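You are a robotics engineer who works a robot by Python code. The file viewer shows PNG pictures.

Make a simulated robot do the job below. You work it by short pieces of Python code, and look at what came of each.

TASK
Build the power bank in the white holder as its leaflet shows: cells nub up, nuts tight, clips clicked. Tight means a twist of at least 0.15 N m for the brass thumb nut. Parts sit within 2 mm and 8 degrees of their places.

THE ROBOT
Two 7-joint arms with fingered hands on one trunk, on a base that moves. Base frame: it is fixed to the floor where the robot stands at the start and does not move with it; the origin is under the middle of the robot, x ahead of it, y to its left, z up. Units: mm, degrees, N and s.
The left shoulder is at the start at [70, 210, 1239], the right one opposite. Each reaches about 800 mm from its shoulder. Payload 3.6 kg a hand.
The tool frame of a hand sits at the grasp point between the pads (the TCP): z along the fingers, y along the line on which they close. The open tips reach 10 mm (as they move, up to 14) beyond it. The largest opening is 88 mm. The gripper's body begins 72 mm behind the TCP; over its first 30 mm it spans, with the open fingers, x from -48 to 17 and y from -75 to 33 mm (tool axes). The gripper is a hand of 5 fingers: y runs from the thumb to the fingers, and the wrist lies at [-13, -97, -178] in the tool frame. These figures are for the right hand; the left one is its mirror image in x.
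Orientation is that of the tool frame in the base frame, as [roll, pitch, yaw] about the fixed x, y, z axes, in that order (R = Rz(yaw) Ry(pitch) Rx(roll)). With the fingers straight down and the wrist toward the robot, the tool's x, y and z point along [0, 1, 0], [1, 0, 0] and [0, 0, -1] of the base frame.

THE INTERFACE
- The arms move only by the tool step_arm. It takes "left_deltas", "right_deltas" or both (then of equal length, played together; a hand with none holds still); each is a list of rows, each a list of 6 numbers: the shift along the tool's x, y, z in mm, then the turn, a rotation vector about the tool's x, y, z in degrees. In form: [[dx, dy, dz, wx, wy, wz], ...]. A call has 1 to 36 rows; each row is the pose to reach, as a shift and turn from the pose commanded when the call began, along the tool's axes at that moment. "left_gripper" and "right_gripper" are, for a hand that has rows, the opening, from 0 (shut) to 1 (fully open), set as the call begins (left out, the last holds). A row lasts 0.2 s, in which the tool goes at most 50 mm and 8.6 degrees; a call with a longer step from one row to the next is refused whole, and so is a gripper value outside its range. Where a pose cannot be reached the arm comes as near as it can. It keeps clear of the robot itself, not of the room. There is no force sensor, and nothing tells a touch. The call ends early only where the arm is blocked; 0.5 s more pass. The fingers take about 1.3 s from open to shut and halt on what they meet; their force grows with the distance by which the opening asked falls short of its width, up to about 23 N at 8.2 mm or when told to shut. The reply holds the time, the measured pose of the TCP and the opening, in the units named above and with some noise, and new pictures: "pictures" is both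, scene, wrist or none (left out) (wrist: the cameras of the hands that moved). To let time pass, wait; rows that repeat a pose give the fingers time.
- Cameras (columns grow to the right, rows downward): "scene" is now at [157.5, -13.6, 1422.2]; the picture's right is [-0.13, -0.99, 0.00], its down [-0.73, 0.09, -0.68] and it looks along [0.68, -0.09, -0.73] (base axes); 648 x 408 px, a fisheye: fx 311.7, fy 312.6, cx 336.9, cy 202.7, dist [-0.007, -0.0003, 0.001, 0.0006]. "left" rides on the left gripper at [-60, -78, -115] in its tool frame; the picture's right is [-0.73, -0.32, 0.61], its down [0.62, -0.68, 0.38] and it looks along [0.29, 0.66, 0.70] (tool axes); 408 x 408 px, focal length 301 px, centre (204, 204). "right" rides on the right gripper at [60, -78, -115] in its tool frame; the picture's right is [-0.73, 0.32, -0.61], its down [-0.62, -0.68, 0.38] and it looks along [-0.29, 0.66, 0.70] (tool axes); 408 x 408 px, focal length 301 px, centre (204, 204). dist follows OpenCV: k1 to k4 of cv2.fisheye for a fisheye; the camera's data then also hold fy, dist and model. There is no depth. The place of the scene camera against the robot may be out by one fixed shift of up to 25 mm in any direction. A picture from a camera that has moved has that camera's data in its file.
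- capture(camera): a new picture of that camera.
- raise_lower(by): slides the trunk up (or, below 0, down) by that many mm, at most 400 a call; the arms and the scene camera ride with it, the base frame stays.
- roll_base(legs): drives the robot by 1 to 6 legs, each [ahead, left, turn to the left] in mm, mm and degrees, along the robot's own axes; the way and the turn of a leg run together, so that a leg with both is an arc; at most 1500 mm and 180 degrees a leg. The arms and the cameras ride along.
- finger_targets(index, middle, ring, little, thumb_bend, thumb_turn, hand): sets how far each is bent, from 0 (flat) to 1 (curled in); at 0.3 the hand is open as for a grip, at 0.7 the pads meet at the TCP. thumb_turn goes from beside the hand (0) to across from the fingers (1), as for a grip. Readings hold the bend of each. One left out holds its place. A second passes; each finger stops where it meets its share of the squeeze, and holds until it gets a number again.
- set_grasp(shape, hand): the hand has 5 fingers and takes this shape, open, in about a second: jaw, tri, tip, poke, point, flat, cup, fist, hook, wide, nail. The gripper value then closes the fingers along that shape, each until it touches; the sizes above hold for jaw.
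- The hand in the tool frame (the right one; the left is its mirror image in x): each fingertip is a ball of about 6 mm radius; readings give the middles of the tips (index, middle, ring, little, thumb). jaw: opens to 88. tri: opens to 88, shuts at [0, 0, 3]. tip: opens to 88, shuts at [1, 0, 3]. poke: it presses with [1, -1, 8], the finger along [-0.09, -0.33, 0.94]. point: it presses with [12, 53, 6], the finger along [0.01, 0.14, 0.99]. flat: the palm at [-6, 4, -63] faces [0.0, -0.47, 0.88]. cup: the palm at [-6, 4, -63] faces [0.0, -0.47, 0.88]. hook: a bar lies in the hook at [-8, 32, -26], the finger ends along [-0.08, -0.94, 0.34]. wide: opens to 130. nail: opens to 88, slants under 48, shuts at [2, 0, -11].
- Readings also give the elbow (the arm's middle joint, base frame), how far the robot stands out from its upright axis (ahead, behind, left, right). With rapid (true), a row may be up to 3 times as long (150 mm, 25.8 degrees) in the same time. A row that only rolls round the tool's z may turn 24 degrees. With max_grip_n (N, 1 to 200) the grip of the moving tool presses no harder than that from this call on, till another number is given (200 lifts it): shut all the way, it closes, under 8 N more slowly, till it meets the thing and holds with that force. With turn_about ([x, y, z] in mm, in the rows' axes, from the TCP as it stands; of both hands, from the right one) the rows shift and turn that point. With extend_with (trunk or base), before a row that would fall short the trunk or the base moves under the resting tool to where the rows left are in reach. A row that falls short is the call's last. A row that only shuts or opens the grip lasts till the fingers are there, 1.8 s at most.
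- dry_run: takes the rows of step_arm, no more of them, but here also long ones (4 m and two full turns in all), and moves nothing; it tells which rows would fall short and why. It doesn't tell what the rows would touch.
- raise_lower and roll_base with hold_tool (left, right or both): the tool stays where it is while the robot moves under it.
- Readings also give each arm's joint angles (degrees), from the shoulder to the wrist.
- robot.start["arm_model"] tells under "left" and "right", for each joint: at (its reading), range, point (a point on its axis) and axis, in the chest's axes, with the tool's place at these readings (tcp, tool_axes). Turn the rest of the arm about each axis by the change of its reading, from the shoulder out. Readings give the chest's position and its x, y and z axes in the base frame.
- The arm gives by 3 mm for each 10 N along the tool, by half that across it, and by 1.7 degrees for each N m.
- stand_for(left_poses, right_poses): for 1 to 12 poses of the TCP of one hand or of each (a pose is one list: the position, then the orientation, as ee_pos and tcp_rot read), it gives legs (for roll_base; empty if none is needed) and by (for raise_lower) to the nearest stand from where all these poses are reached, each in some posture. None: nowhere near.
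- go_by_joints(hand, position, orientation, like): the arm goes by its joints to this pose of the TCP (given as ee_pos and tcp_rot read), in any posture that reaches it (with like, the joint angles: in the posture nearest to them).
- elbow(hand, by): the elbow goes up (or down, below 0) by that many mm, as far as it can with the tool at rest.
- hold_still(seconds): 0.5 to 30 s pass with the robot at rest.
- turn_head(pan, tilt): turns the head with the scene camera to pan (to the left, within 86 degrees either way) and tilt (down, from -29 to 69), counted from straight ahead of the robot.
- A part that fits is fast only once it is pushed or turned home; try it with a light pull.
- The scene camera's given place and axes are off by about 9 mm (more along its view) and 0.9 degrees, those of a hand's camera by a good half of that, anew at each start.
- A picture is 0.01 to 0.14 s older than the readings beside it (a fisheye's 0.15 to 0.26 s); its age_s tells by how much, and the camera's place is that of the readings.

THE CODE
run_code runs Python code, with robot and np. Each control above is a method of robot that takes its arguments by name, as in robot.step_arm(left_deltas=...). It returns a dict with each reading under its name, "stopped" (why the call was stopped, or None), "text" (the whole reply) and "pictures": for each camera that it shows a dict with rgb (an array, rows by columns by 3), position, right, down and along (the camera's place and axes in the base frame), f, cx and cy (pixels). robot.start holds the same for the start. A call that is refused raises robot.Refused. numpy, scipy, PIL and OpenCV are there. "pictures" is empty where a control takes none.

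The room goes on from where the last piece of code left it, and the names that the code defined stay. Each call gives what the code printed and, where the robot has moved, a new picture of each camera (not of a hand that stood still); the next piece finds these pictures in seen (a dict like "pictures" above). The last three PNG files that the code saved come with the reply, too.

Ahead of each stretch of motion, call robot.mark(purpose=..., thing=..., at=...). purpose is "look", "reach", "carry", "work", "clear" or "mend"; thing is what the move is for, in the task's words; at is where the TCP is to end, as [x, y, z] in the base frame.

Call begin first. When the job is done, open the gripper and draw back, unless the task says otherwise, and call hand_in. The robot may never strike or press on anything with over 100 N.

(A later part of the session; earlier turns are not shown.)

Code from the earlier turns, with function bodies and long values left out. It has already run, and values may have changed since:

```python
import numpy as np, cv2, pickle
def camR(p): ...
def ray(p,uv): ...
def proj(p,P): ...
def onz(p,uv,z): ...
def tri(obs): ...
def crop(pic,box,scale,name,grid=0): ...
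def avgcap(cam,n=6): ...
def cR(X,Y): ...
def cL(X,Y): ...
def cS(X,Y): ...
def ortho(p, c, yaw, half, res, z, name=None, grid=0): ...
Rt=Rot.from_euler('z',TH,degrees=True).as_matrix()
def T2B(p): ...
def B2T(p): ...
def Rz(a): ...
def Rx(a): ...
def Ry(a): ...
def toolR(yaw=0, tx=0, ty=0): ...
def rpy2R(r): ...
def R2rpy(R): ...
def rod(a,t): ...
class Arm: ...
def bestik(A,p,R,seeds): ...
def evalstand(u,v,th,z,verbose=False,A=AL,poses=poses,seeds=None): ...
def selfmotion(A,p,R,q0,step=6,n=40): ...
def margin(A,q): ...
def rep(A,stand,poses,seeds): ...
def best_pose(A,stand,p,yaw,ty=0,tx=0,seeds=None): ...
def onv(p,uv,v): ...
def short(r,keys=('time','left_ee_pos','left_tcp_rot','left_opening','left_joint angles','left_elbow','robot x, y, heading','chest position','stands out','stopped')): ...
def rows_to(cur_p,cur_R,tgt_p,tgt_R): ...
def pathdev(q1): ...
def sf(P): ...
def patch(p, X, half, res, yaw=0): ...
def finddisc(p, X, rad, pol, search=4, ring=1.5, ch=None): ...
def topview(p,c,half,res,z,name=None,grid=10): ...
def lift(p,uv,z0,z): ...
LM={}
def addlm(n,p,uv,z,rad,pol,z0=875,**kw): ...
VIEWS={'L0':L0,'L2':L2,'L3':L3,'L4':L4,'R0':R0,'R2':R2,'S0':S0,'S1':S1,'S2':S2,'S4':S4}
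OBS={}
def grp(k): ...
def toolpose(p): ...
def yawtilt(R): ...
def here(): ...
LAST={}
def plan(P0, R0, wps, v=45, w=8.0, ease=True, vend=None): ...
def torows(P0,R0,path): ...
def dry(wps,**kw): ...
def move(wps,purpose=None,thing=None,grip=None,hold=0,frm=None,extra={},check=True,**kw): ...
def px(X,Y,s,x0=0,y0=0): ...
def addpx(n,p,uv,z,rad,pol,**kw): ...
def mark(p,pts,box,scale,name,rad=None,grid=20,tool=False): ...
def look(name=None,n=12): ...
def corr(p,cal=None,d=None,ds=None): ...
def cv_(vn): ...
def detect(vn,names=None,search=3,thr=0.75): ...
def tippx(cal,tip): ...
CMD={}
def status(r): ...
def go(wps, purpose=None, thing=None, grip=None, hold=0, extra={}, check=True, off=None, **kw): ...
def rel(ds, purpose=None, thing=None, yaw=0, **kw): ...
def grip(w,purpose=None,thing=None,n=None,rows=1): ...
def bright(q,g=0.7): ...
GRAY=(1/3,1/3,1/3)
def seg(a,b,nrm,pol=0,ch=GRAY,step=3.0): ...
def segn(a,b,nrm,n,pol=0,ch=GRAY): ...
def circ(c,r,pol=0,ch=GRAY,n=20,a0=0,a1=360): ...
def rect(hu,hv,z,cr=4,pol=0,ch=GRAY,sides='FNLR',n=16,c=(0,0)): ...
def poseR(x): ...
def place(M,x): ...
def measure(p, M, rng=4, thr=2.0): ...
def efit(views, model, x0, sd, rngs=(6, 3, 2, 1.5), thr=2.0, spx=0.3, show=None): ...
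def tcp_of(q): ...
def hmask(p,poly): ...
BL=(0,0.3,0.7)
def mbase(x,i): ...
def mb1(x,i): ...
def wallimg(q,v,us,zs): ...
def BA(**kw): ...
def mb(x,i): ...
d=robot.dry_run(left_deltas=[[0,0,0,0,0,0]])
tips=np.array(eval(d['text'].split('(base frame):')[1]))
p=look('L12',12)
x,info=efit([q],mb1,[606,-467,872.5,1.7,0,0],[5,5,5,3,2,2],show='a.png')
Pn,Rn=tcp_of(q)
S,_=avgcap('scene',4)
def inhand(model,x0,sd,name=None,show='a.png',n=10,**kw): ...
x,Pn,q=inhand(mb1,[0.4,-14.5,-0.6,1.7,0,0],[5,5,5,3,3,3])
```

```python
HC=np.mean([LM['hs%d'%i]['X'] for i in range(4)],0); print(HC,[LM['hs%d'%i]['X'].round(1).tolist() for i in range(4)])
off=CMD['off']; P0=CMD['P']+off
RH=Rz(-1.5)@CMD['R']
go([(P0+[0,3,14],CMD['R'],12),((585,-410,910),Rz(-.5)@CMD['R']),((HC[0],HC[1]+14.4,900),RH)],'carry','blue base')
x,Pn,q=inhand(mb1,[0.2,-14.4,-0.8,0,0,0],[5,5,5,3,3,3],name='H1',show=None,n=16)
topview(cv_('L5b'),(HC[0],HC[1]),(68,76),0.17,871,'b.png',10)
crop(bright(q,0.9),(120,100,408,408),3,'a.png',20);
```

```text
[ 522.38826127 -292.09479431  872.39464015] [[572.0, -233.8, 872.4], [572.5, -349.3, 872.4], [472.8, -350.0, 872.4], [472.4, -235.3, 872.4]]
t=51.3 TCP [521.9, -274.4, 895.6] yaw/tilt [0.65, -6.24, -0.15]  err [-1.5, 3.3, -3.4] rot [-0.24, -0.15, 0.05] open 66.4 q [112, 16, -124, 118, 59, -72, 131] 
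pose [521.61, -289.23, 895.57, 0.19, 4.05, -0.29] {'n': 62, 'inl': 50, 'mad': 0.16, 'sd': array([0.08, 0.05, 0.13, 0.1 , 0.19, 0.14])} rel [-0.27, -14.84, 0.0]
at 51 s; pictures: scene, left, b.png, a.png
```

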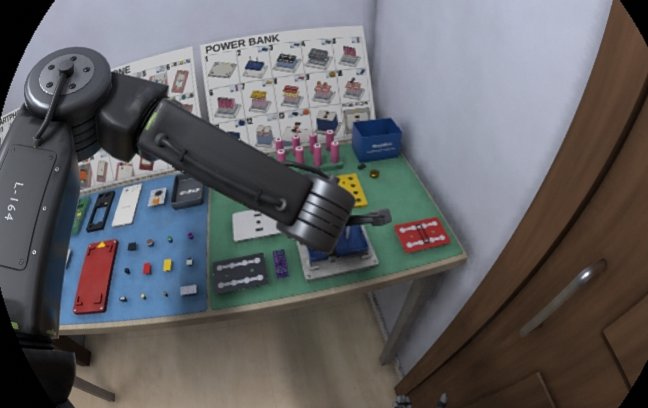

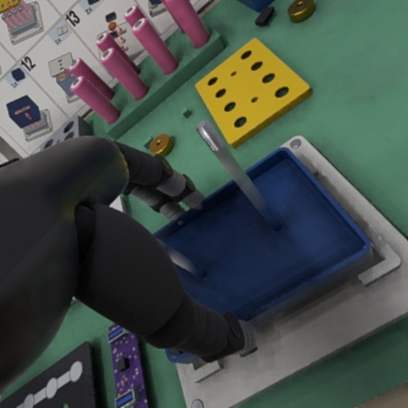

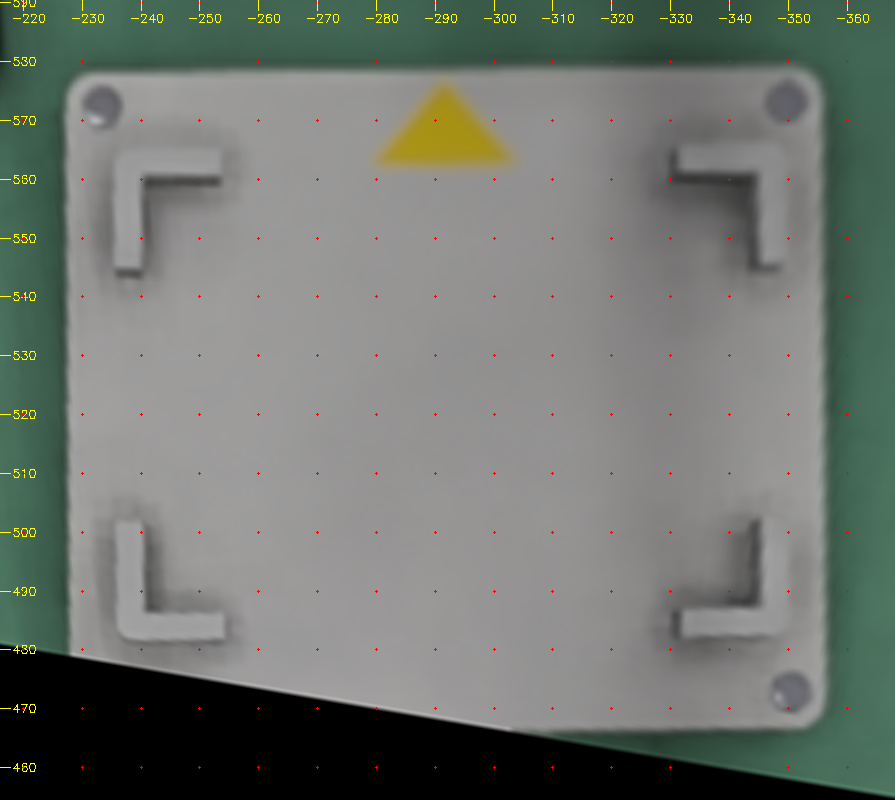

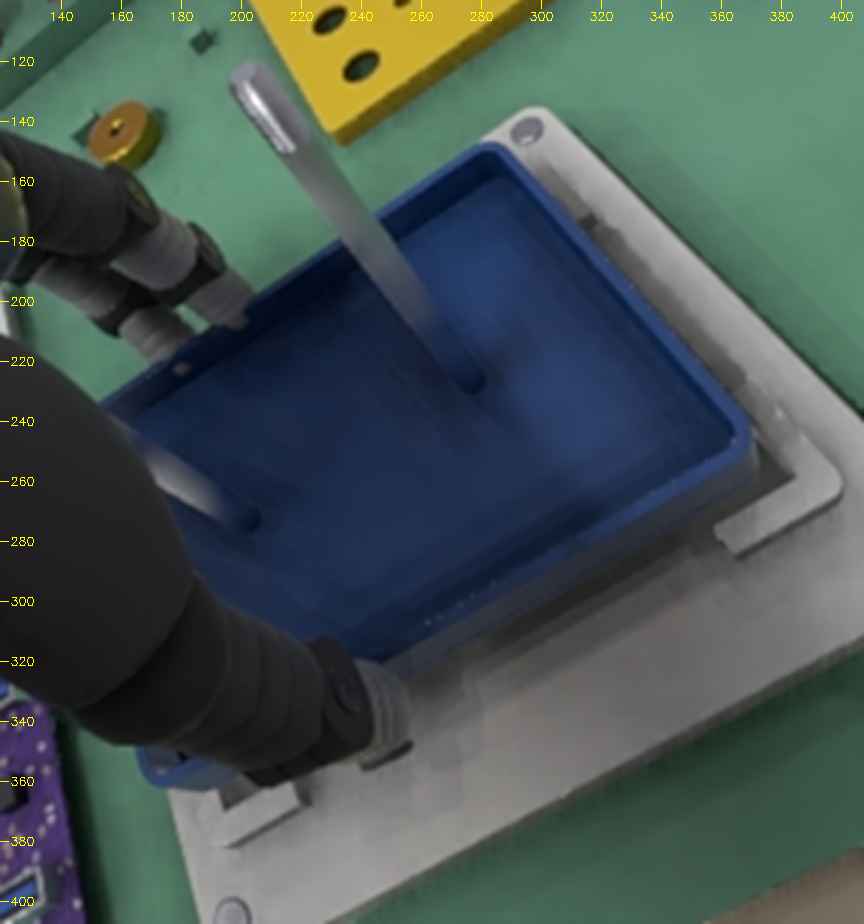

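```python
LM['hs2']['X']=HC+[-49.8,-58,0]; 
print(detect('H1',search=5)); BA()
WG=(-0.6,0,-0.4); 
def holder_edges(hu=56,hv=64,zs=0.6,tri_=True):
    o=[rect(hu,hv,0,6,-1,(0.6,0,0.4),n=30)]
    for a in (-1,1):
        for b in (-1,1): o.append(circ((50*a,58*b,zs),3.5,1,n=12))
    if tri_:
        B=(0,0,1); o+=[segn((40,10,0),(40,-10,0),(-1,0,0),8,1,B),segn((41.7,10.5,0),(52.3,1.5,0),(.65,.76,0),6,1,B),segn((41.7,-10.5,0),(52.3,-1.5,0),(.65,-.76,0),6,1,B)]
    return np.vstack(o)
HANDP=[[(0,135),(105,130),(135,148),(165,152),(208,195),(205,215),(180,230),(190,290),(235,308),(262,325),(272,385),(250,392),(200,378),(140,350),(70,305),(0,400)]]
MASK=hmask(VIEWS['H1'],HANDP)
vs=[cv_(v) for v in ['L3','L4','L5','L5b','H1']]
for k in vs: k['mask']=MASK
def mh(x,i): return place(holder_edges(x[4],x[5],x[6],False),x[:4])
x,info=efit(vs,mh,[HC[0],HC[1],871.5,0.3,56,64,0.6],[3,3,3,1,1,1,1],rngs=(2.5,2,1.5),thr=4,show='a.png'); print(x.round(2),info)
q=corr(VIEWS['H1'])
x,info=efit([q],mb1,[521.6,-289,895.5,0,1,0],[5,5,5,3,3,3],rngs=(4,2.5,1.5),thr=1,show='b.png'); print(x.round(2),info)
```

```text
['y0', 'y1', 'y2', 'y3', 'y4', 'y5', 'y6', 'y7', 'ys0', 'ys1', 'g0', 'g4', 'c1', 'c5', 'c6', 'k2', 'k3', 'hs1']
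CAL [-1.42  0.45 -2.92 -0.03  0.58 -0.12] +- [0.73 0.64 1.16 0.09 0.07 0.09] tool [ 0.47 -1.77 -2.73]
  L11 3 rms 0.04 [-0.01 -0.21  0.53 -0.   -0.    0.01]
  L12 1 rms 0.00 [-0.14  0.2   0.23  0.   -0.    0.  ]
  H1 18 rms 0.08 [ 0.68 -0.85  0.59 -0.05  0.01  0.02]
{'btn': 867.0, 'c': 925.7, 'g': 881.0, 'hs': 871.8, 'k': 869.8, 'kh': 869.4, 'lid': 870.4, 'nA': 868.9, 'nB': 869.4, 'r': 870.6, 'rh': 870.0, 'st': 939.5, 'y': 868.1}
[ 521.77 -291.7   871.07    0.48   56.23   64.37    0.47] {'n': 524, 'inl': 506, 'mad': 0.1, 'sd': array([0.04, 0.02, 0.1 , 0.02, 0.03, 0.03, 0.1 ])}
[ 521.1  -289.82  896.      0.31    4.03   -0.32] {'n': 66, 'inl': 48, 'mad': 0.15, 'sd': array([0.1 , 0.05, 0.17, 0.1 , 0.2 , 0.17])}
at 51 s; pictures: a.png, b.png
```

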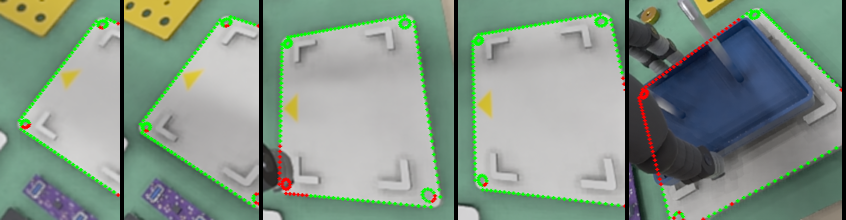

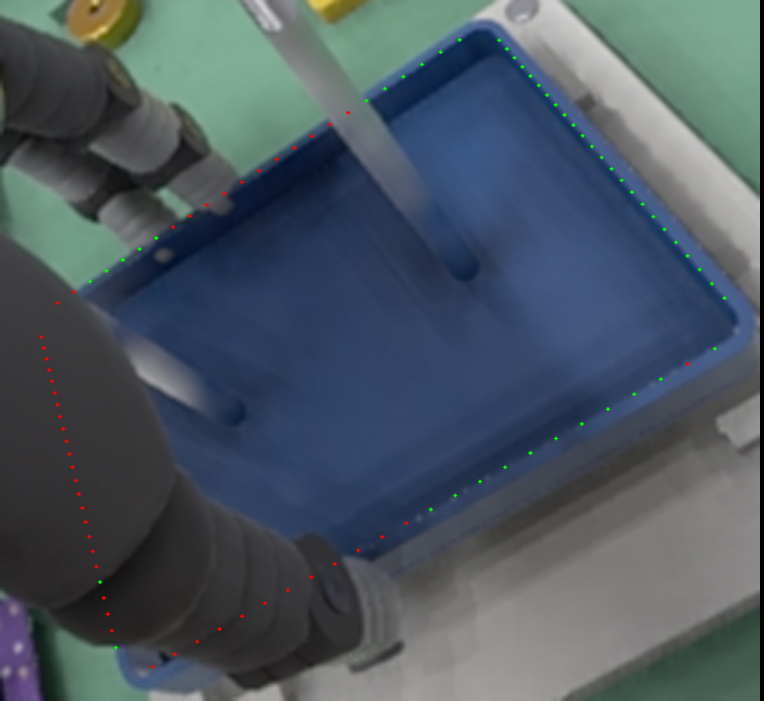

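```python
def mhold(x,i): return place(holder_edges(56.2,64.35,0.5,True),x)
def rod_edges(p,c,r,z0,z1,pose,n=14,pol=0):
    # silhouette edges of a vertical rod given in the part frame
    R=poseR(pose); camp=R.T@(B2T(p['position'])-np.array(pose[:3])); d=camp[:2]-np.array(c); D=np.linalg.norm(d); d/=D
    a=np.arccos(min(r/D,1)); o=[]
    for s_ in (1,-1):
        nn=np.array([d[0]*np.cos(a)-s_*d[1]*np.sin(a),s_*d[0]*np.sin(a)+d[1]*np.cos(a),0])
        o.append(segn(np.r_[c,z0]+r*nn,np.r_[c,z1]+r*nn,nn,n,pol))
    return np.vstack(o)
def mbs(q):
    def m(x,i): return place(np.vstack([rect(33.8,48.7,0,5,1,BL,n=24),rod_edges(q,(0,-23),2.75,30,62,x,n=24)]),x)
    return m
q12=corr(VIEWS['L12']); q12['mask']=MASK; x,info=efit([q12],mbs(q12),[606,-467.8,873.5,1.7,0,0],[5,5,5,3,3,3],rngs=(3,2,1.5),thr=1); print('on mat',x.round(2),info)
q=corr(VIEWS['H1']); q['mask']=MASK
xb,info=efit([q],mbs(q),[521.1,-289.8,896,0.3,3.5,0],[5,5,5,3,3,3],rngs=(4,2.5,1.5),thr=1,show='b.png'); print(xb.round(2),info)
xh,info=efit([q],mhold,[521.8,-291.7,871,0.48],[3,3,3,1],rngs=(4,2.5,1.5),thr=4); print(xh.round(2),info, tcp_of(q)[0])
```

```text
on mat [ 604.75 -468.24  875.7     1.64    0.12    1.45] {'n': 98, 'inl': 85, 'mad': 0.16, 'sd': array([0.25, 0.06, 0.51, 0.08, 0.07, 0.34])}
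[ 517.47 -288.79  904.29   -0.56    4.43    4.43] {'n': 94, 'inl': 66, 'mad': 0.25, 'sd': array([0.27, 0.06, 0.59, 0.1 , 0.11, 0.36])}
[ 521.42 -290.65  870.66    0.48] {'n': 70, 'inl': 70, 'mad': 0.06, 'sd': array([0.03, 0.03, 0.07, 0.04])} [ 521.88135211 -274.39468913  895.5614671 ]
at 51 s; pictures: b.png
```

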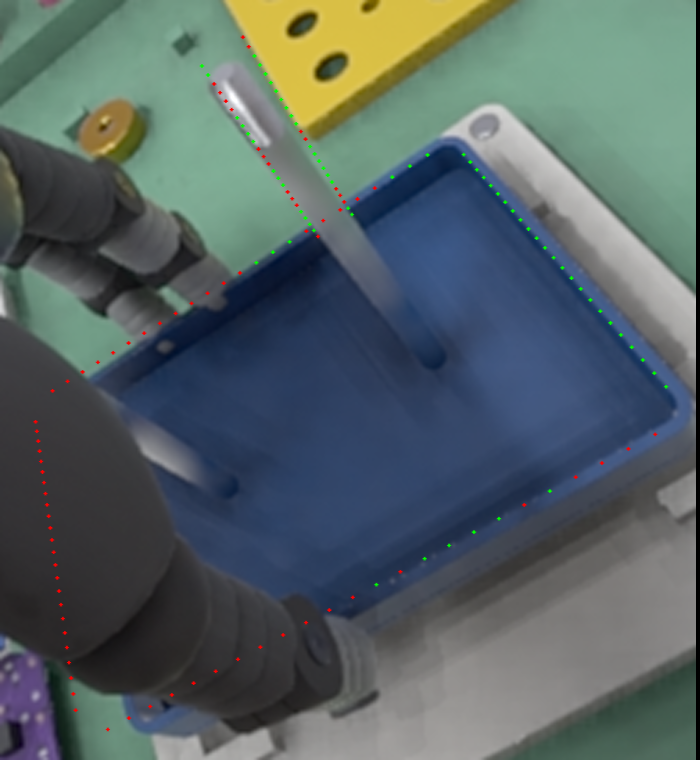

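```python
def mbs(q):
    def m(x,i): return place(np.vstack([rect(33.8,48.7,0,5,1,BL,n=24),rod_edges(q,(0,-23),x[6],30,60,x[:6],n=24)]),x[:6])
    return m
q12['mask']=None; x,info=efit([q12],mbs(q12),[606,-467.8,873.5,1.7,0,0,2.5],[.5,.5,.5,3,3,3,.3],rngs=(3,2,1.5),thr=1); print('on mat',x.round(2),info)
q['mask']=None
xb,info=efit([q],mbs(q),[522.1,-288.9,894.2,0.2,3.5,0,x[6]],[.3,.3,.5,1,3,1,0],rngs=(4,2.5,1.5),thr=1,show='b.png'); print(xb.round(2),info)
```

```text
on mat [ 605.52 -468.41  874.03    1.77   -0.11    0.33    2.56] {'n': 116, 'inl': 106, 'mad': 0.11, 'sd': array([0.07, 0.02, 0.12, 0.06, 0.04, 0.11, 0.02])}
[ 521.28 -289.64  894.82    0.13    1.97    0.01    2.56] {'n': 112, 'inl': 99, 'mad': 0.17, 'sd': array([0.09, 0.03, 0.15, 0.06, 0.04, 0.13, 0.  ])}
at 51 s; pictures: b.png
```

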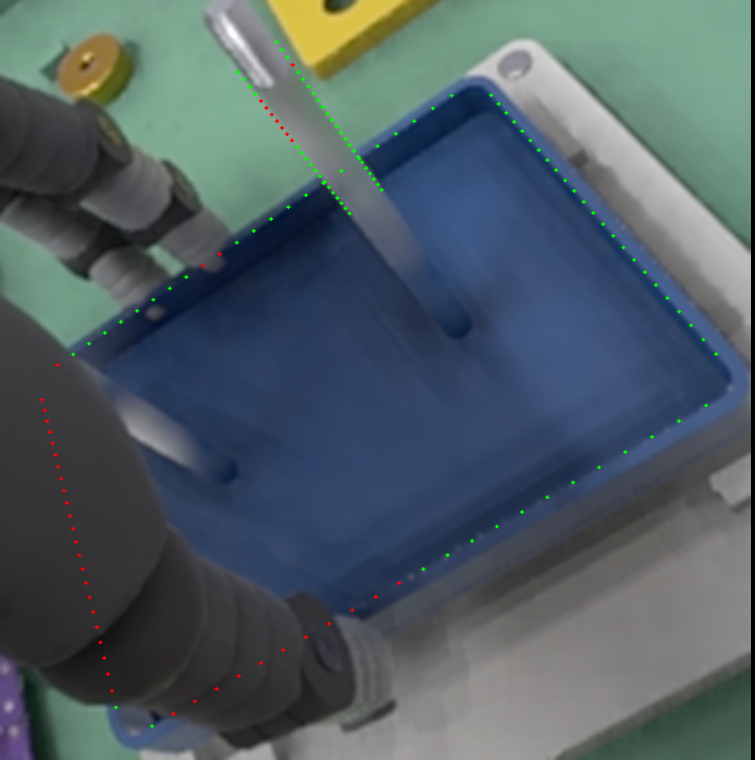

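```python
def Ru(a): return Rt@Rx(a)@Rt.T
def Rv(a): return Rt@Ry(a)@Rt.T
go([(CMD['P']+CMD['off']+[0.1,-1.1,-6],Rz(0.35)@Ru(-2)@CMD['R'])],'carry','blue base')
def base_vs_holder(name,dx=(-0.5,-15.3,-0.3),tilt=0):
    p=look(name,12); q=corr(p); Pn,_=tcp_of(q)
    xb,info=efit([q],mbs(q),np.r_[Pn+dx,0.5,tilt,0,2.56],[.5,.5,.7,1,3,1,0],rngs=(4,2.5,1.5),thr=1,show='b.png'); print('base',xb.round(2),info)
    q['mask']=MASK
    xh,info=efit([q],mhold,[521.8,-291.7,871,0.48],[3,3,3,1],rngs=(5,2.5,1.5),thr=4); print('holder',xh.round(2),info,'diff',(xb[:4]-xh).round(2)); return xb,xh,q
xb,xh,q=base_vs_holder('H2')
```

```text
t=51.9 TCP [523.7, -276.1, 888.8] yaw/tilt [0.56, -7.81, -0.13]  err [0.2, 2.7, -4.2] rot [0.19, -0.15, -0.39] open 66.4 q [111, 17, -124, 118, 56, -71, 133] 
base [ 522.53 -291.09  890.61    0.17    1.03   -0.96    2.56] {'n': 114, 'inl': 93, 'mad': 0.2, 'sd': array([0.09, 0.03, 0.15, 0.06, 0.05, 0.13, 0.  ])}
holder [ 522.7  -290.42  870.38    0.42] {'n': 85, 'inl': 82, 'mad': 0.11, 'sd': array([0.03, 0.03, 0.07, 0.04])} diff [-0.17 -0.68 20.23 -0.25]
at 52 s; pictures: scene, left, b.png
```

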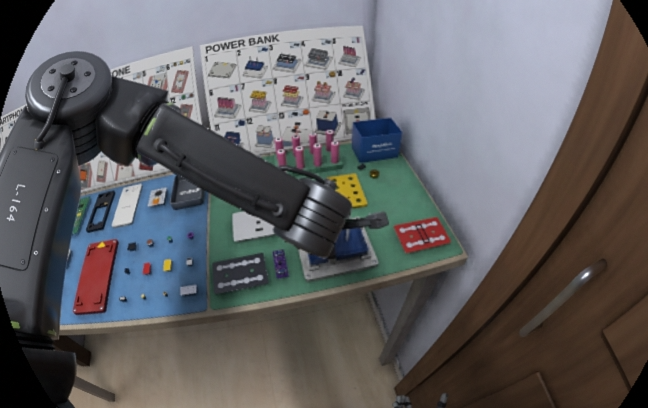

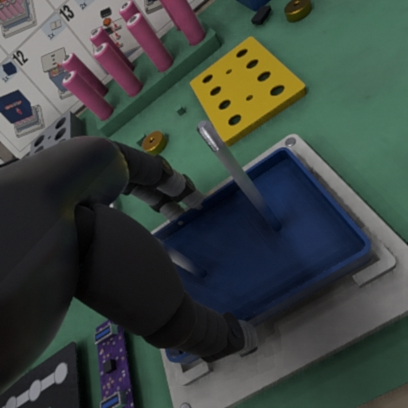

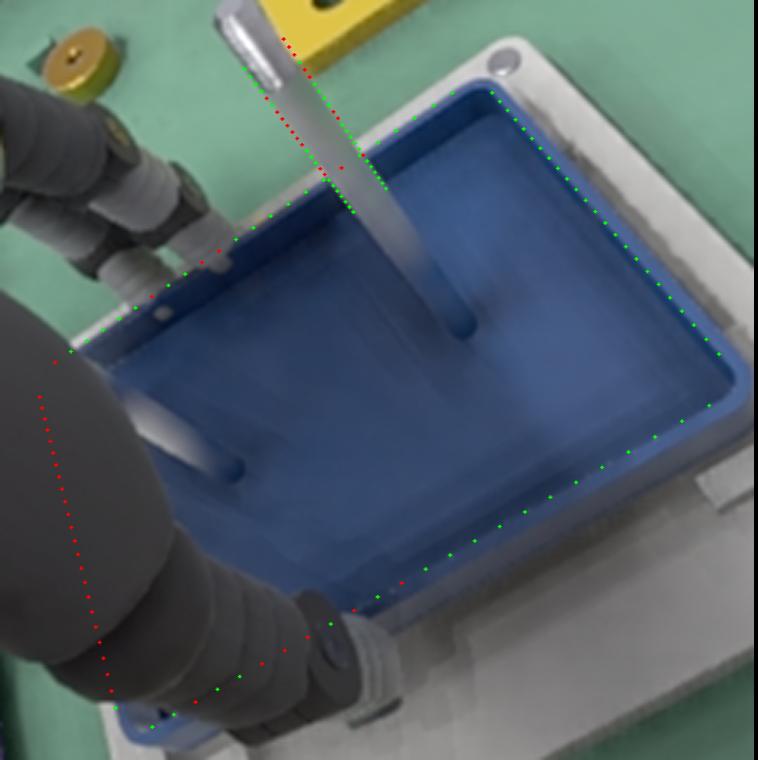

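```python
rel([(-0.2,0.3,-3.5),(-0.2,0.3,-7)],'carry','blue base',v=4)
xb,xh,q=base_vs_holder('H3',tilt=0.5)
```

```text
t=52.9 TCP [522.4, -275.9, 883.7] yaw/tilt [0.85, -7.99, -0.08]  err [-0.9, 2.6, -2.3] rot [0.01, -0.1, -0.1] open 66.3 q [110, 17, -124, 118, 56, -71, 134] 
base [ 521.49 -291.26  884.38    0.55   -0.4     0.62    2.56] {'n': 114, 'inl': 100, 'mad': 0.21, 'sd': array([0.17, 0.05, 0.33, 0.06, 0.06, 0.24, 0.  ])}
holder [ 522.   -291.23  869.88    0.68] {'n': 84, 'inl': 80, 'mad': 0.1, 'sd': array([0.03, 0.03, 0.06, 0.03])} diff [-0.51 -0.03 14.5  -0.13]
at 53 s; pictures: scene, left, b.png
```

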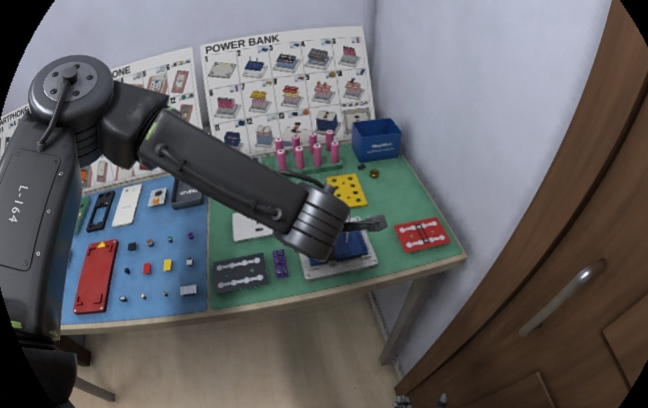

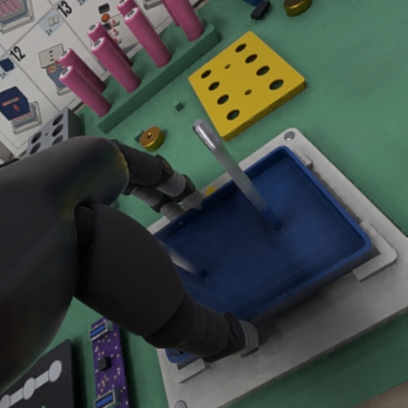

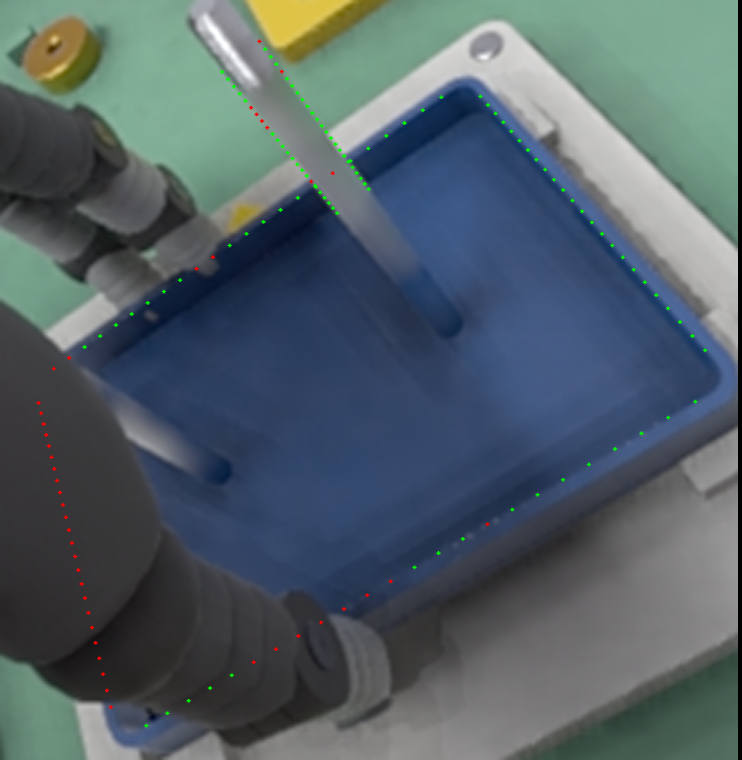

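```python
rel([(0,0,-2.5)],'work','blue base',v=4)
xb,xh,q=base_vs_holder('H4',tilt=0)
```

```text
t=53.4 TCP [521.3, -274.9, 884.2] yaw/tilt [0.72, -7.93, -0.12]  err [-2.0, 3.6, 0.7] rot [0.07, -0.14, -0.23] open 66.3 q [110, 17, -125, 118, 55, -71, 134] 
base [ 520.4  -290.2   885.17    0.44   -0.66    0.44    2.56] {'n': 115, 'inl': 96, 'mad': 0.22, 'sd': array([0.17, 0.05, 0.33, 0.06, 0.06, 0.24, 0.  ])}
holder [ 520.87 -290.14  871.2     0.48] {'n': 84, 'inl': 82, 'mad': 0.12, 'sd': array([0.03, 0.03, 0.06, 0.03])} diff [-0.47 -0.05 13.97 -0.04]
at 53 s; pictures: scene, b.png
```

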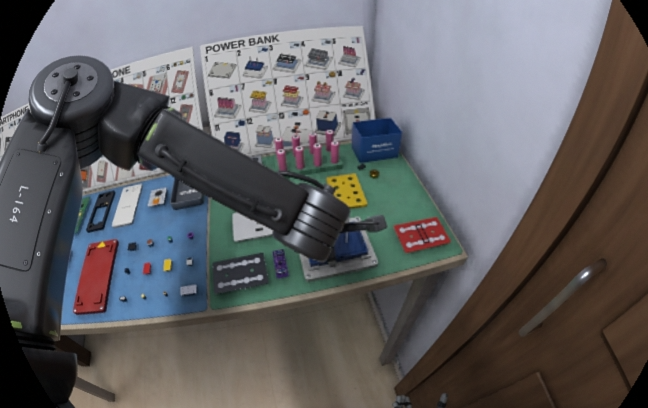

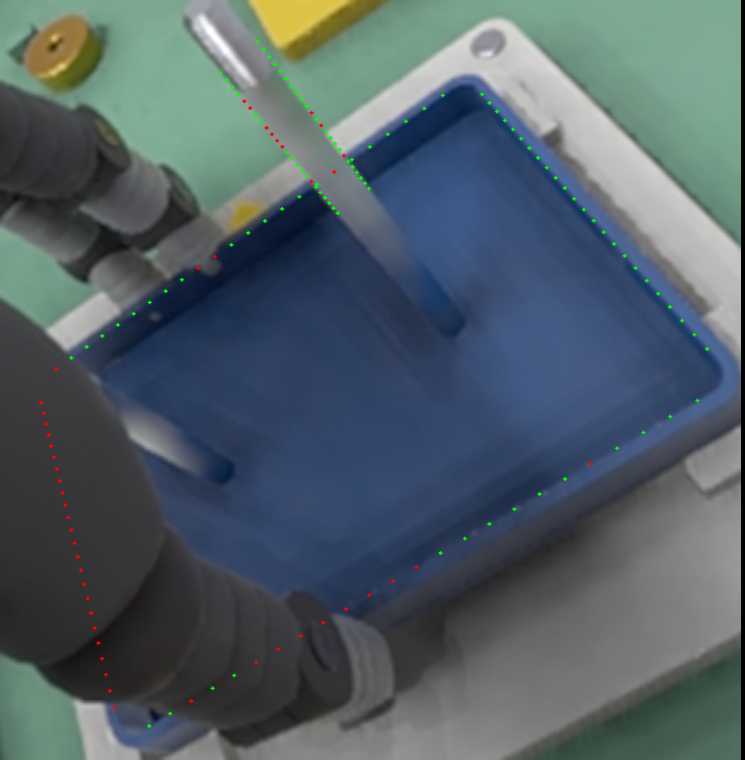

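```python
P0=CMD['P']+CMD['off']
go([(P0+[0,0,3],CMD['R'],3)],'clear','blue base',grip=86,hold=2)
go([(P0+[0,0,45],CMD['R'],25),(P0+[-3,4,88],toolR(1,0,-4),30),(P0+[-10,25,100],toolR(1,0,0))],'clear','blue base')
p=look('H5',16); q=corr(p); q['mask']=MASK; print(detect('H5',search=5))
xh,info=efit([q],mhold,[521.8,-291.7,871,0.48],[3,3,3,1],rngs=(6,2.5,1.5),thr=4); print('holder',xh.round(2),info)
xb,info=efit([q],mb1,np.r_[xh[:3]+[0,0,12.5],0.5,0,0],[5,5,5,1,3,3],rngs=(4,2.5,1.5),thr=1); print('base',xb.round(2),info,(xb[:4]-xh).round(2))
crop(bright(q,0.9),(200,150,408,408),4,'a.png',20);
```

```text
t=54.7 TCP [522.8, -276.1, 883.3] yaw/tilt [0.72, -8.01, -0.02]  err [-0.5, 2.4, -3.2] rot [-0.01, -0.04, -0.23] open 80.5 q [110, 17, -124, 118, 56, -71, 133] 
t=56.3 TCP [511.9, -251.6, 981.4] yaw/tilt [0.68, -0.55, -0.05]  err [-1.4, 1.9, -2.1] rot [-0.55, -0.06, -0.32] open 81.1 q [130, 17, -124, 122, 78, -70, 122] 
['y0', 'y1', 'y2', 'y3', 'y4', 'y5', 'y6', 'y7', 'ys0', 'ys1', 'g3', 'c0', 'c1', 'c2', 'c3', 'c4', 'c5', 'c6', 'c7', 'k0', 'k1', 'k2', 'k7', 'kh0', 'kh1', 'hs0', 'hs1']
holder [ 520.75 -292.15  871.17    0.5 ] {'n': 140, 'inl': 129, 'mad': 0.1, 'sd': array([0.04, 0.04, 0.09, 0.04])}
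base [ 520.6  -292.26  885.06    0.76    0.52   -3.43] {'n': 84, 'inl': 72, 'mad': 0.13, 'sd': array([0.08, 0.08, 0.21, 0.16, 0.43, 0.24])} [-0.15 -0.11 13.89  0.27]
at 56 s; pictures: scene, left, a.png
```

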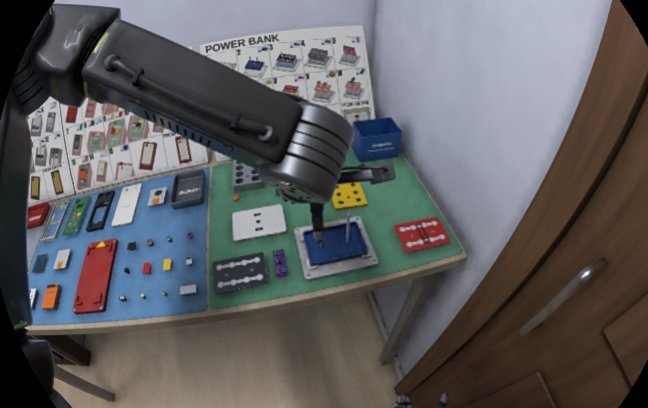

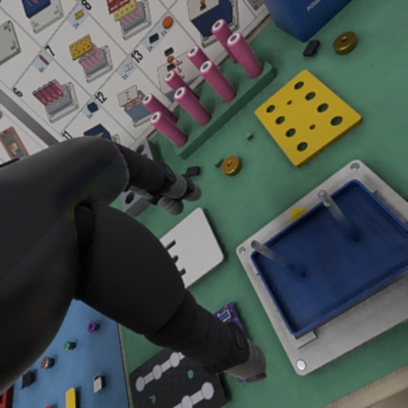

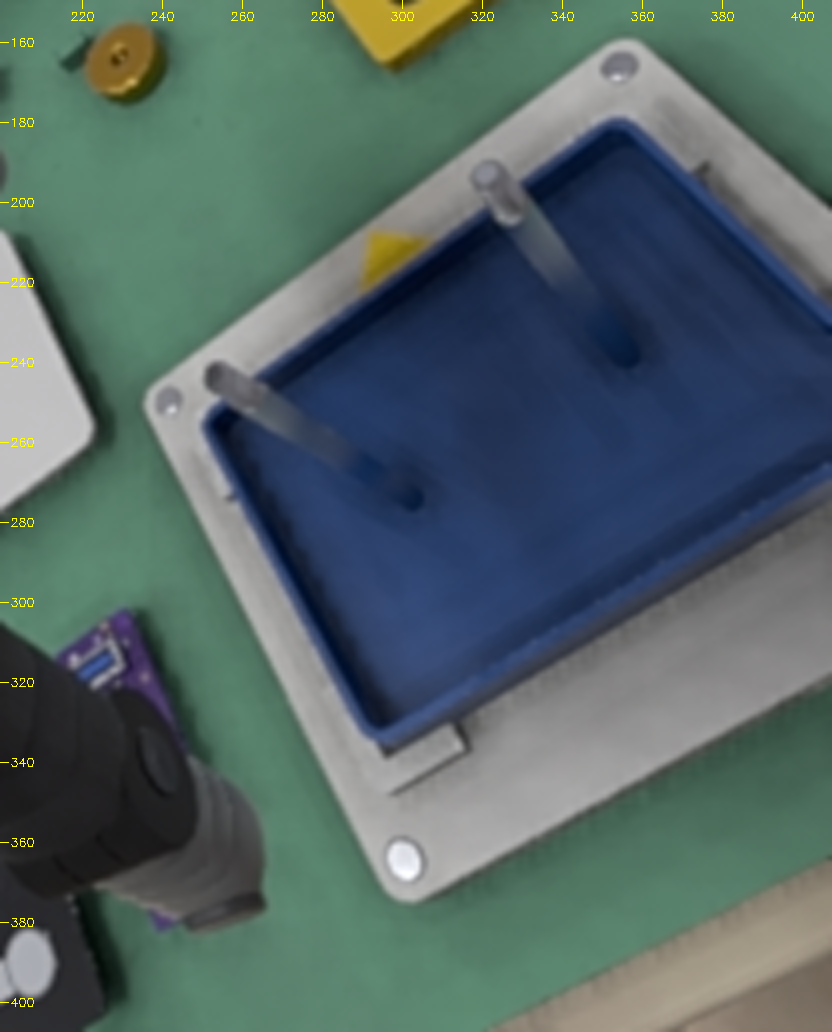

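```python
def mbs2(q):
    def m(x,i): return place(np.vstack([rect(33.8,48.7,0,5,1,BL,'FLR',n=24),rect(35.66,50.7,0,6,1,(0.7,0.3,0),'FLR',n=24),rod_edges(q,(0,-23),2.55,35,64,x[:6],n=16),rod_edges(q,(0,23),2.55,35,64,x[:6],n=16)]),x[:6])
    return m
xb,info=efit([q],mbs2(q),np.r_[xh[:3]+[0,0,12.5],0.5,0,0],[5,5,5,1,3,3],rngs=(3,2,1.5),thr=1,show='a.png'); print('base',xb.round(2),info,(xb[:4]-xh).round(2))
for zt in (77,78,79,80):
    print(zt,(B2T(onz(q,[px(214,374,4,200,150),px(487,175,4,200,150)],xh[2]+zt))-xh[:3]).round(1).tolist())
for zt in (2,3,4,5): print(zt,(B2T(onz(q,[px(410,497,4,200,150),px(624,352,4,200,150)],xh[2]+zt))-xh[:3]).round(1).tolist())
q11=corr(VIEWS['L11']); x11,info=efit([q11],mbs2(q11),[606.7,-466.8,872.5,1.7,0,0],[5,5,5,1,3,3],rngs=(3,2,1.5),thr=1); print('on mat',x11.round(2),info)
x11,info=efit([q11],mb1,[606.7,-466.8,872.5,1.7,0,0],[5,5,5,1,3,3],rngs=(3,2,1.5),thr=1); print('on mat',x11.round(2),info)
```

```text
base [ 520.24 -292.27  884.39    0.42   -0.08    0.05] {'n': 192, 'inl': 185, 'mad': 0.08, 'sd': array([0.06, 0.02, 0.11, 0.07, 0.04, 0.11])} [-0.51 -0.12 13.22 -0.08]
77 [[2.6, 24.3, 77.0], [2.6, -23.1, 77.0]]
78 [[2.0, 24.0, 78.0], [2.0, -23.1, 78.0]]
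79 [[1.4, 23.7, 79.0], [1.4, -23.0, 79.0]]
80 [[0.8, 23.4, 80.0], [0.8, -23.0, 80.0]]
2 [[0.8, 23.4, 2.0], [1.6, -23.3, 2.0]]
3 [[0.4, 23.2, 3.0], [1.2, -23.3, 3.0]]
4 [[0.0, 23.0, 4.0], [0.8, -23.2, 4.0]]
5 [[-0.4, 22.9, 5.0], [0.4, -23.2, 5.0]]
on mat [ 606.07 -467.32  873.3     1.64   -0.18    0.25] {'n': 170, 'inl': 151, 'mad': 0.11, 'sd': array([0.07, 0.03, 0.14, 0.08, 0.04, 0.11])}
on mat [ 606.04 -467.33  873.11    1.75   -0.2     0.12] {'n': 92, 'inl': 87, 'mad': 0.07, 'sd': array([0.08, 0.06, 0.24, 0.09, 0.32, 0.23])}
at 56 s; pictures: a.png
```

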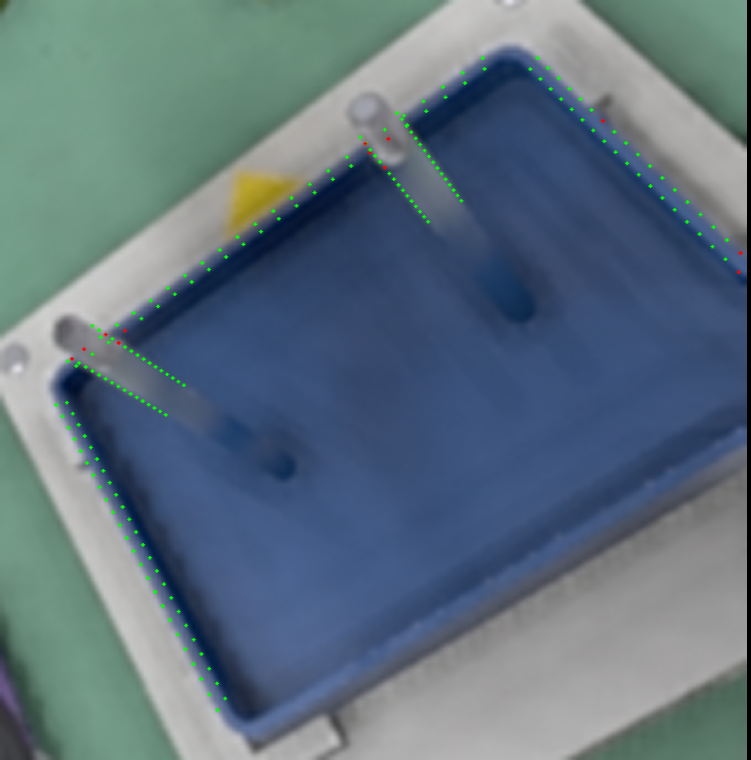

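```python
BA()
def frame_of(names,loc):
    X=np.array([LM[k]['X'] for k in names]); loc=np.array(loc,float); c=X.mean(0); d=X[:,:2]-c[:2]; l=loc-loc.mean(0)
    yaw=np.arctan2((l[:,0]*d[:,1]-l[:,1]*d[:,0]).sum(),(l*d).sum()); sc=np.sqrt((d**2).sum()/(l**2).sum())
    return np.r_[c,np.degrees(yaw)],sc
G8=[(18,34.5),(18,11.5),(18,-11.5),(18,-34.5),(-18,34.5),(-18,11.5),(-18,-11.5),(-18,-34.5)]
xk,sc=frame_of(['k%d'%i for i in range(8)],G8); print(xk,sc,[(LM['k%d'%i]['X'][:2]-xk[:2]).round(1).tolist() for i in range(8)],LM['kh0']['X'],LM['kh1']['X'])
print('yellow',frame_of(['y%d'%i for i in range(8)],G8),frame_of(['y%d'%i for i in range(8)],[(b,-a) for a,b in G8][::1]))
robot.mark(purpose='reach',thing='black contact plate',at=T2B([xk[0],xk[1],930]).round().tolist())
r=robot.set_grasp(shape='jaw',hand='left'); status(r)
CMD['off']=np.array([-1.0,2.0,-2.0])
go([((508,-170,960),toolR(1.3)),((xk[0]-3,xk[1]+6,915),toolR(xk[3]))],'reach','black contact plate',grip=82)
p=look('K1',16); q=corr(p); print(detect('K1',search=5),LAST['r']['left_fingertips'])
crop(bright(q,0.8),(100,100,408,408),3,'a.png',20);
```

```text
CAL [-1.43  0.43 -2.67 -0.02  0.6  -0.14] +- [0.72 0.62 1.11 0.08 0.06 0.09] tool [ 0.53 -1.59 -2.56]
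  L12 1 rms 0.00 [-0.1   0.16  0.21  0.   -0.    0.  ]
  H1 18 rms 0.08 [ 0.63 -1.14  0.53 -0.03  0.01  0.03]
  H5 27 rms 0.05 [ 0.48  0.5   0.06 -0.02 -0.02  0.  ]
{'btn': 866.7, 'c': 925.5, 'g': 880.8, 'hs': 871.6, 'k': 869.5, 'kh': 869.1, 'lid': 870.1, 'nA': 868.7, 'nB': 869.3, 'r': 870.6, 'rh': 870.0, 'st': 939.3, 'y': 868.0}
[ 504.41678388 -117.84113879  869.84006685    2.30606696] 0.99565655715962 [[16.3, 35.2], [17.1, 12.1], [17.9, -11.0], [18.8, -34.1], [-19.8, 34.0], [-19.1, 10.8], [-13.9, -11.6], [-17.4, -35.4]] [503.11323452 -95.01832652 869.05925804] [ 504.71574918 -140.94904254  869.05925804]
yellow (array([ 659.08809183, -350.90601847,  867.95301458,  -92.30146294]), np.float64(1.0014896263236792)) (array([ 659.08809183, -350.90601847,  867.95301458,   -2.30146294]), np.float64(1.0014896263236792))
t=57.2 TCP [512.0, -251.6, 981.2] yaw/tilt [0.67, -0.43, -0.02]  err [-1.3, 1.9, -2.3] rot [-0.43, -0.03, -0.33] open 86.8 q [130, 17, -124, 122, 79, -70, 121] 
t=59.5 TCP [504.4, -112.3, 915.3] yaw/tilt [2.2, -0.04, 0.1]  err [2.0, 1.6, -1.7] rot [-0.05, 0.09, -0.1] open 83.8 q [130, 38, -142, 142, 55, -70, 128] 
['g0', 'g1', 'g2', 'g3', 'g4', 'g5', 'g6', 'g7', 'k0', 'k3', 'k7', 'kh0', 'lid', 'hs0', 'btn'] [[-4.5, 47.1, 2.7], [10.0, 46.9, 3.0], [22.7, 47.9, 0.5], [35.6, 45.5, -14.9], [-0.4, -47.7, 1.9]]
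at 59 s; pictures: scene, left, a.png
```

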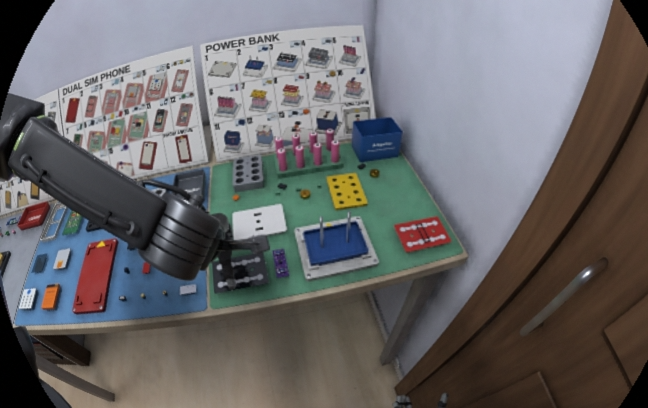

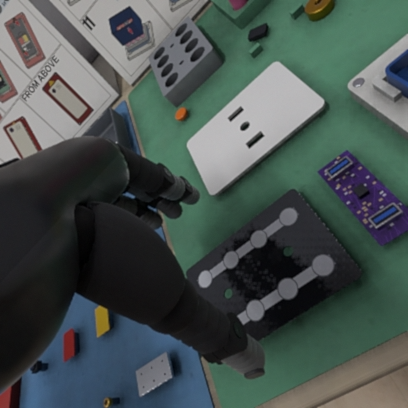

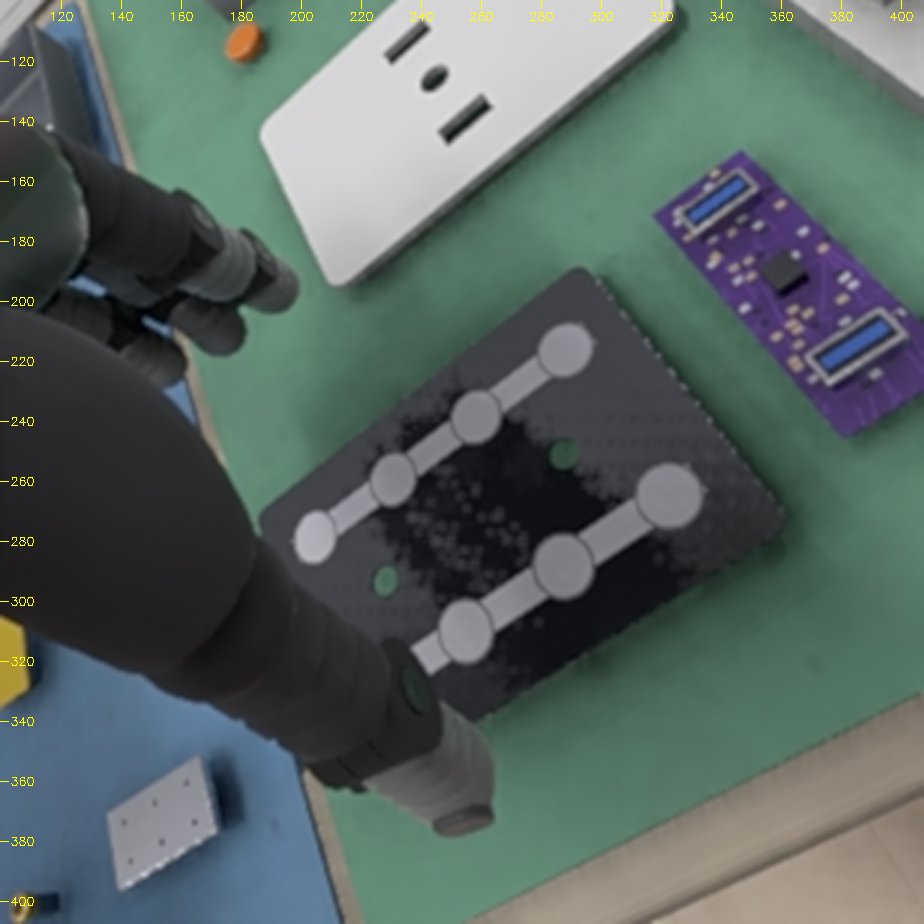

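```python
for v in list(VIEWS):
    OBS.pop((v,'k6'),None); OBS.pop((v,'k5'),None)
BA()
def discs(r,z,ch=GRAY):
    o=[]
    for a,b in G8:
        o+=[circ((a,b,z),r,-1,ch,6,-50,50),circ((a,b,z),r,-1,ch,6,130,230)]
        if abs(b)>30: o.append(circ((a,b,z),r,-1,ch,5,55 if b>0 else 235,125 if b>0 else 305))
    return np.vstack(o)
GR=(-0.5,1,-0.5)
def black_edges(hu,hv,r,zd,th):
    return np.vstack([discs(r,zd),rect(hu,hv,0,4,1,(0,1,0),'FLR',n=24),rect(hu,hv,-th,4,1,(0,1,0),'N',n=24)])
vs=[cv_(v) for v in ['L3','L4','H5','K1']]
for k in vs: k['mask']=MASK
x,info=efit(vs,lambda x,i:place(black_edges(*x[4:9]),x[:4]),[504,-118,869,2.0,32.5,47.5,6,0.4,2],[3,3,3,2,1,1,1,.3,1],rngs=(3,2,1.5),thr=3,show='a.png'); print(x.round(2),info)
crop(bright(q,0.6),(250,180,380,345),6,'b.png',20);
```

```text
CAL [-1.39  0.49 -2.64  0.    0.59 -0.09] +- [0.72 0.61 1.08 0.08 0.06 0.08] tool [ 0.55 -1.62 -2.49]
  H1 18 rms 0.10 [ 0.73 -1.08  0.64 -0.03 -0.    0.04]
  H5 27 rms 0.07 [ 0.56  0.55  0.15 -0.02 -0.03  0.01]
  K1 15 rms 0.06 [-0.74  0.04 -1.06 -0.02  0.05 -0.07]
{'btn': 867.1, 'c': 925.7, 'g': 881.1, 'hs': 871.6, 'k': 869.8, 'kh': 869.2, 'lid': 870.3, 'nA': 868.9, 'nB': 869.4, 'r': 870.6, 'rh': 870.0, 'st': 939.4, 'y': 868.1}
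[ 504.15 -117.85  869.95    1.91   32.64   47.6     5.79   -0.18    1.61] {'n': 553, 'inl': 522, 'mad': 0.1, 'sd': array([0.03, 0.03, 0.11, 0.03, 0.06, 0.05, 0.02, 0.11, 0.37])}
at 59 s; pictures: a.png, b.png
```

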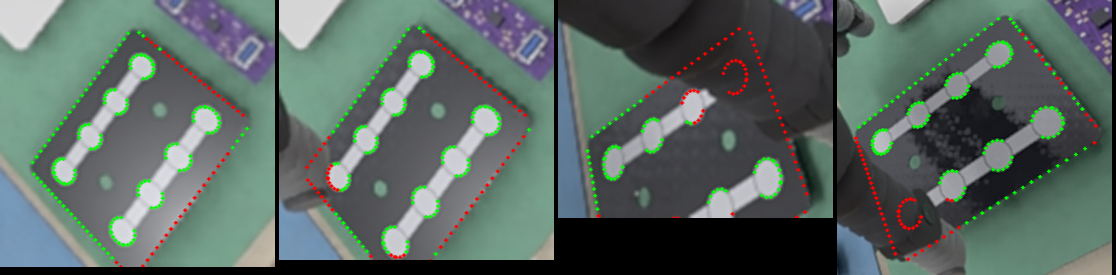

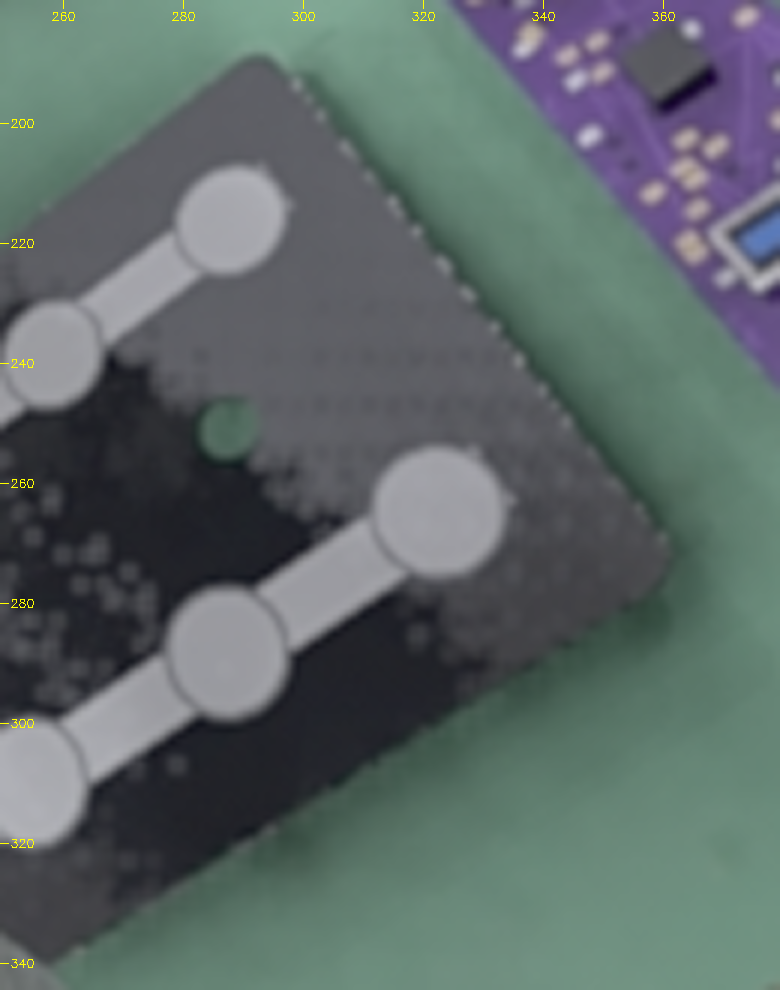

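```python
BLK=black_edges(32.6,47.6,5.8,0,1.6)
def mblk(x,i): return place(BLK,x)
def fitv(q,model,x0,sd,show=None,rngs=(6,3,2,1.5),thr=3,mask=True,tag=''):
    q=dict(q); q['mask']=MASK if mask is True else mask
    x,info=efit([q],model,x0,sd,rngs=rngs,thr=thr,show=show); Pn,Rn=tcp_of(q)
    print(tag,'pose',x.round(2).tolist(),'n %d/%d mad %.2f'%(info['inl'],info['n'],info['mad']),'sd',info['sd'][:3].tolist(),'| rel TCP',(x[:3]-Pn).round(2).tolist(),'hand yaw',yawtilt(Rn).round(2).tolist())
    return x
q=corr(VIEWS['K1']); x=fitv(q,mblk,[504.2,-117.9,869.9,1.9],[5,5,5,3]); Pn,Rn=tcp_of(q)
d=x[:3]+[0,0,1.5]-Pn; dy=x[3]-yawtilt(Rn)[0]
rel([d*[1,1,0.5],d],'reach','black contact plate',yaw=dy,v=15)
p=look('K2',12); q=corr(p); x=fitv(q,mblk,[504.2,-117.9,869.9,1.9],[5,5,5,3],show='a.png'); print(LAST['r']['left_fingertips'])
```

```text
pose [504.92, -117.99, 870.96, 1.96] n 147/149 mad 0.13 sd [0.06, 0.04, 0.11] | rel TCP [0.5, -5.72, -44.36] hand yaw [2.2, -0.04, 0.1]
t=60.7 TCP [504.3, -119.6, 871.3] yaw/tilt [2.16, -0.03, 0.15]  err [1.4, -0.1, -2.9] rot [-0.03, 0.14, 0.1] open 83.6 q [121, 34, -143, 139, 47, -71, 134] 
 pose [504.52, -118.25, 868.99, 1.98] n 87/99 mad 0.15 sd [0.08, 0.04, 0.11] | rel TCP [0.21, 1.39, -2.29] hand yaw [2.16, -0.03, 0.15]
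[[-4.5, 47.1, 2.7], [10.0, 46.9, 3.0], [22.7, 47.9, 0.5], [35.6, 45.5, -14.9], [-0.4, -47.7, 1.9]]
at 61 s; pictures: scene, left, a.png
```

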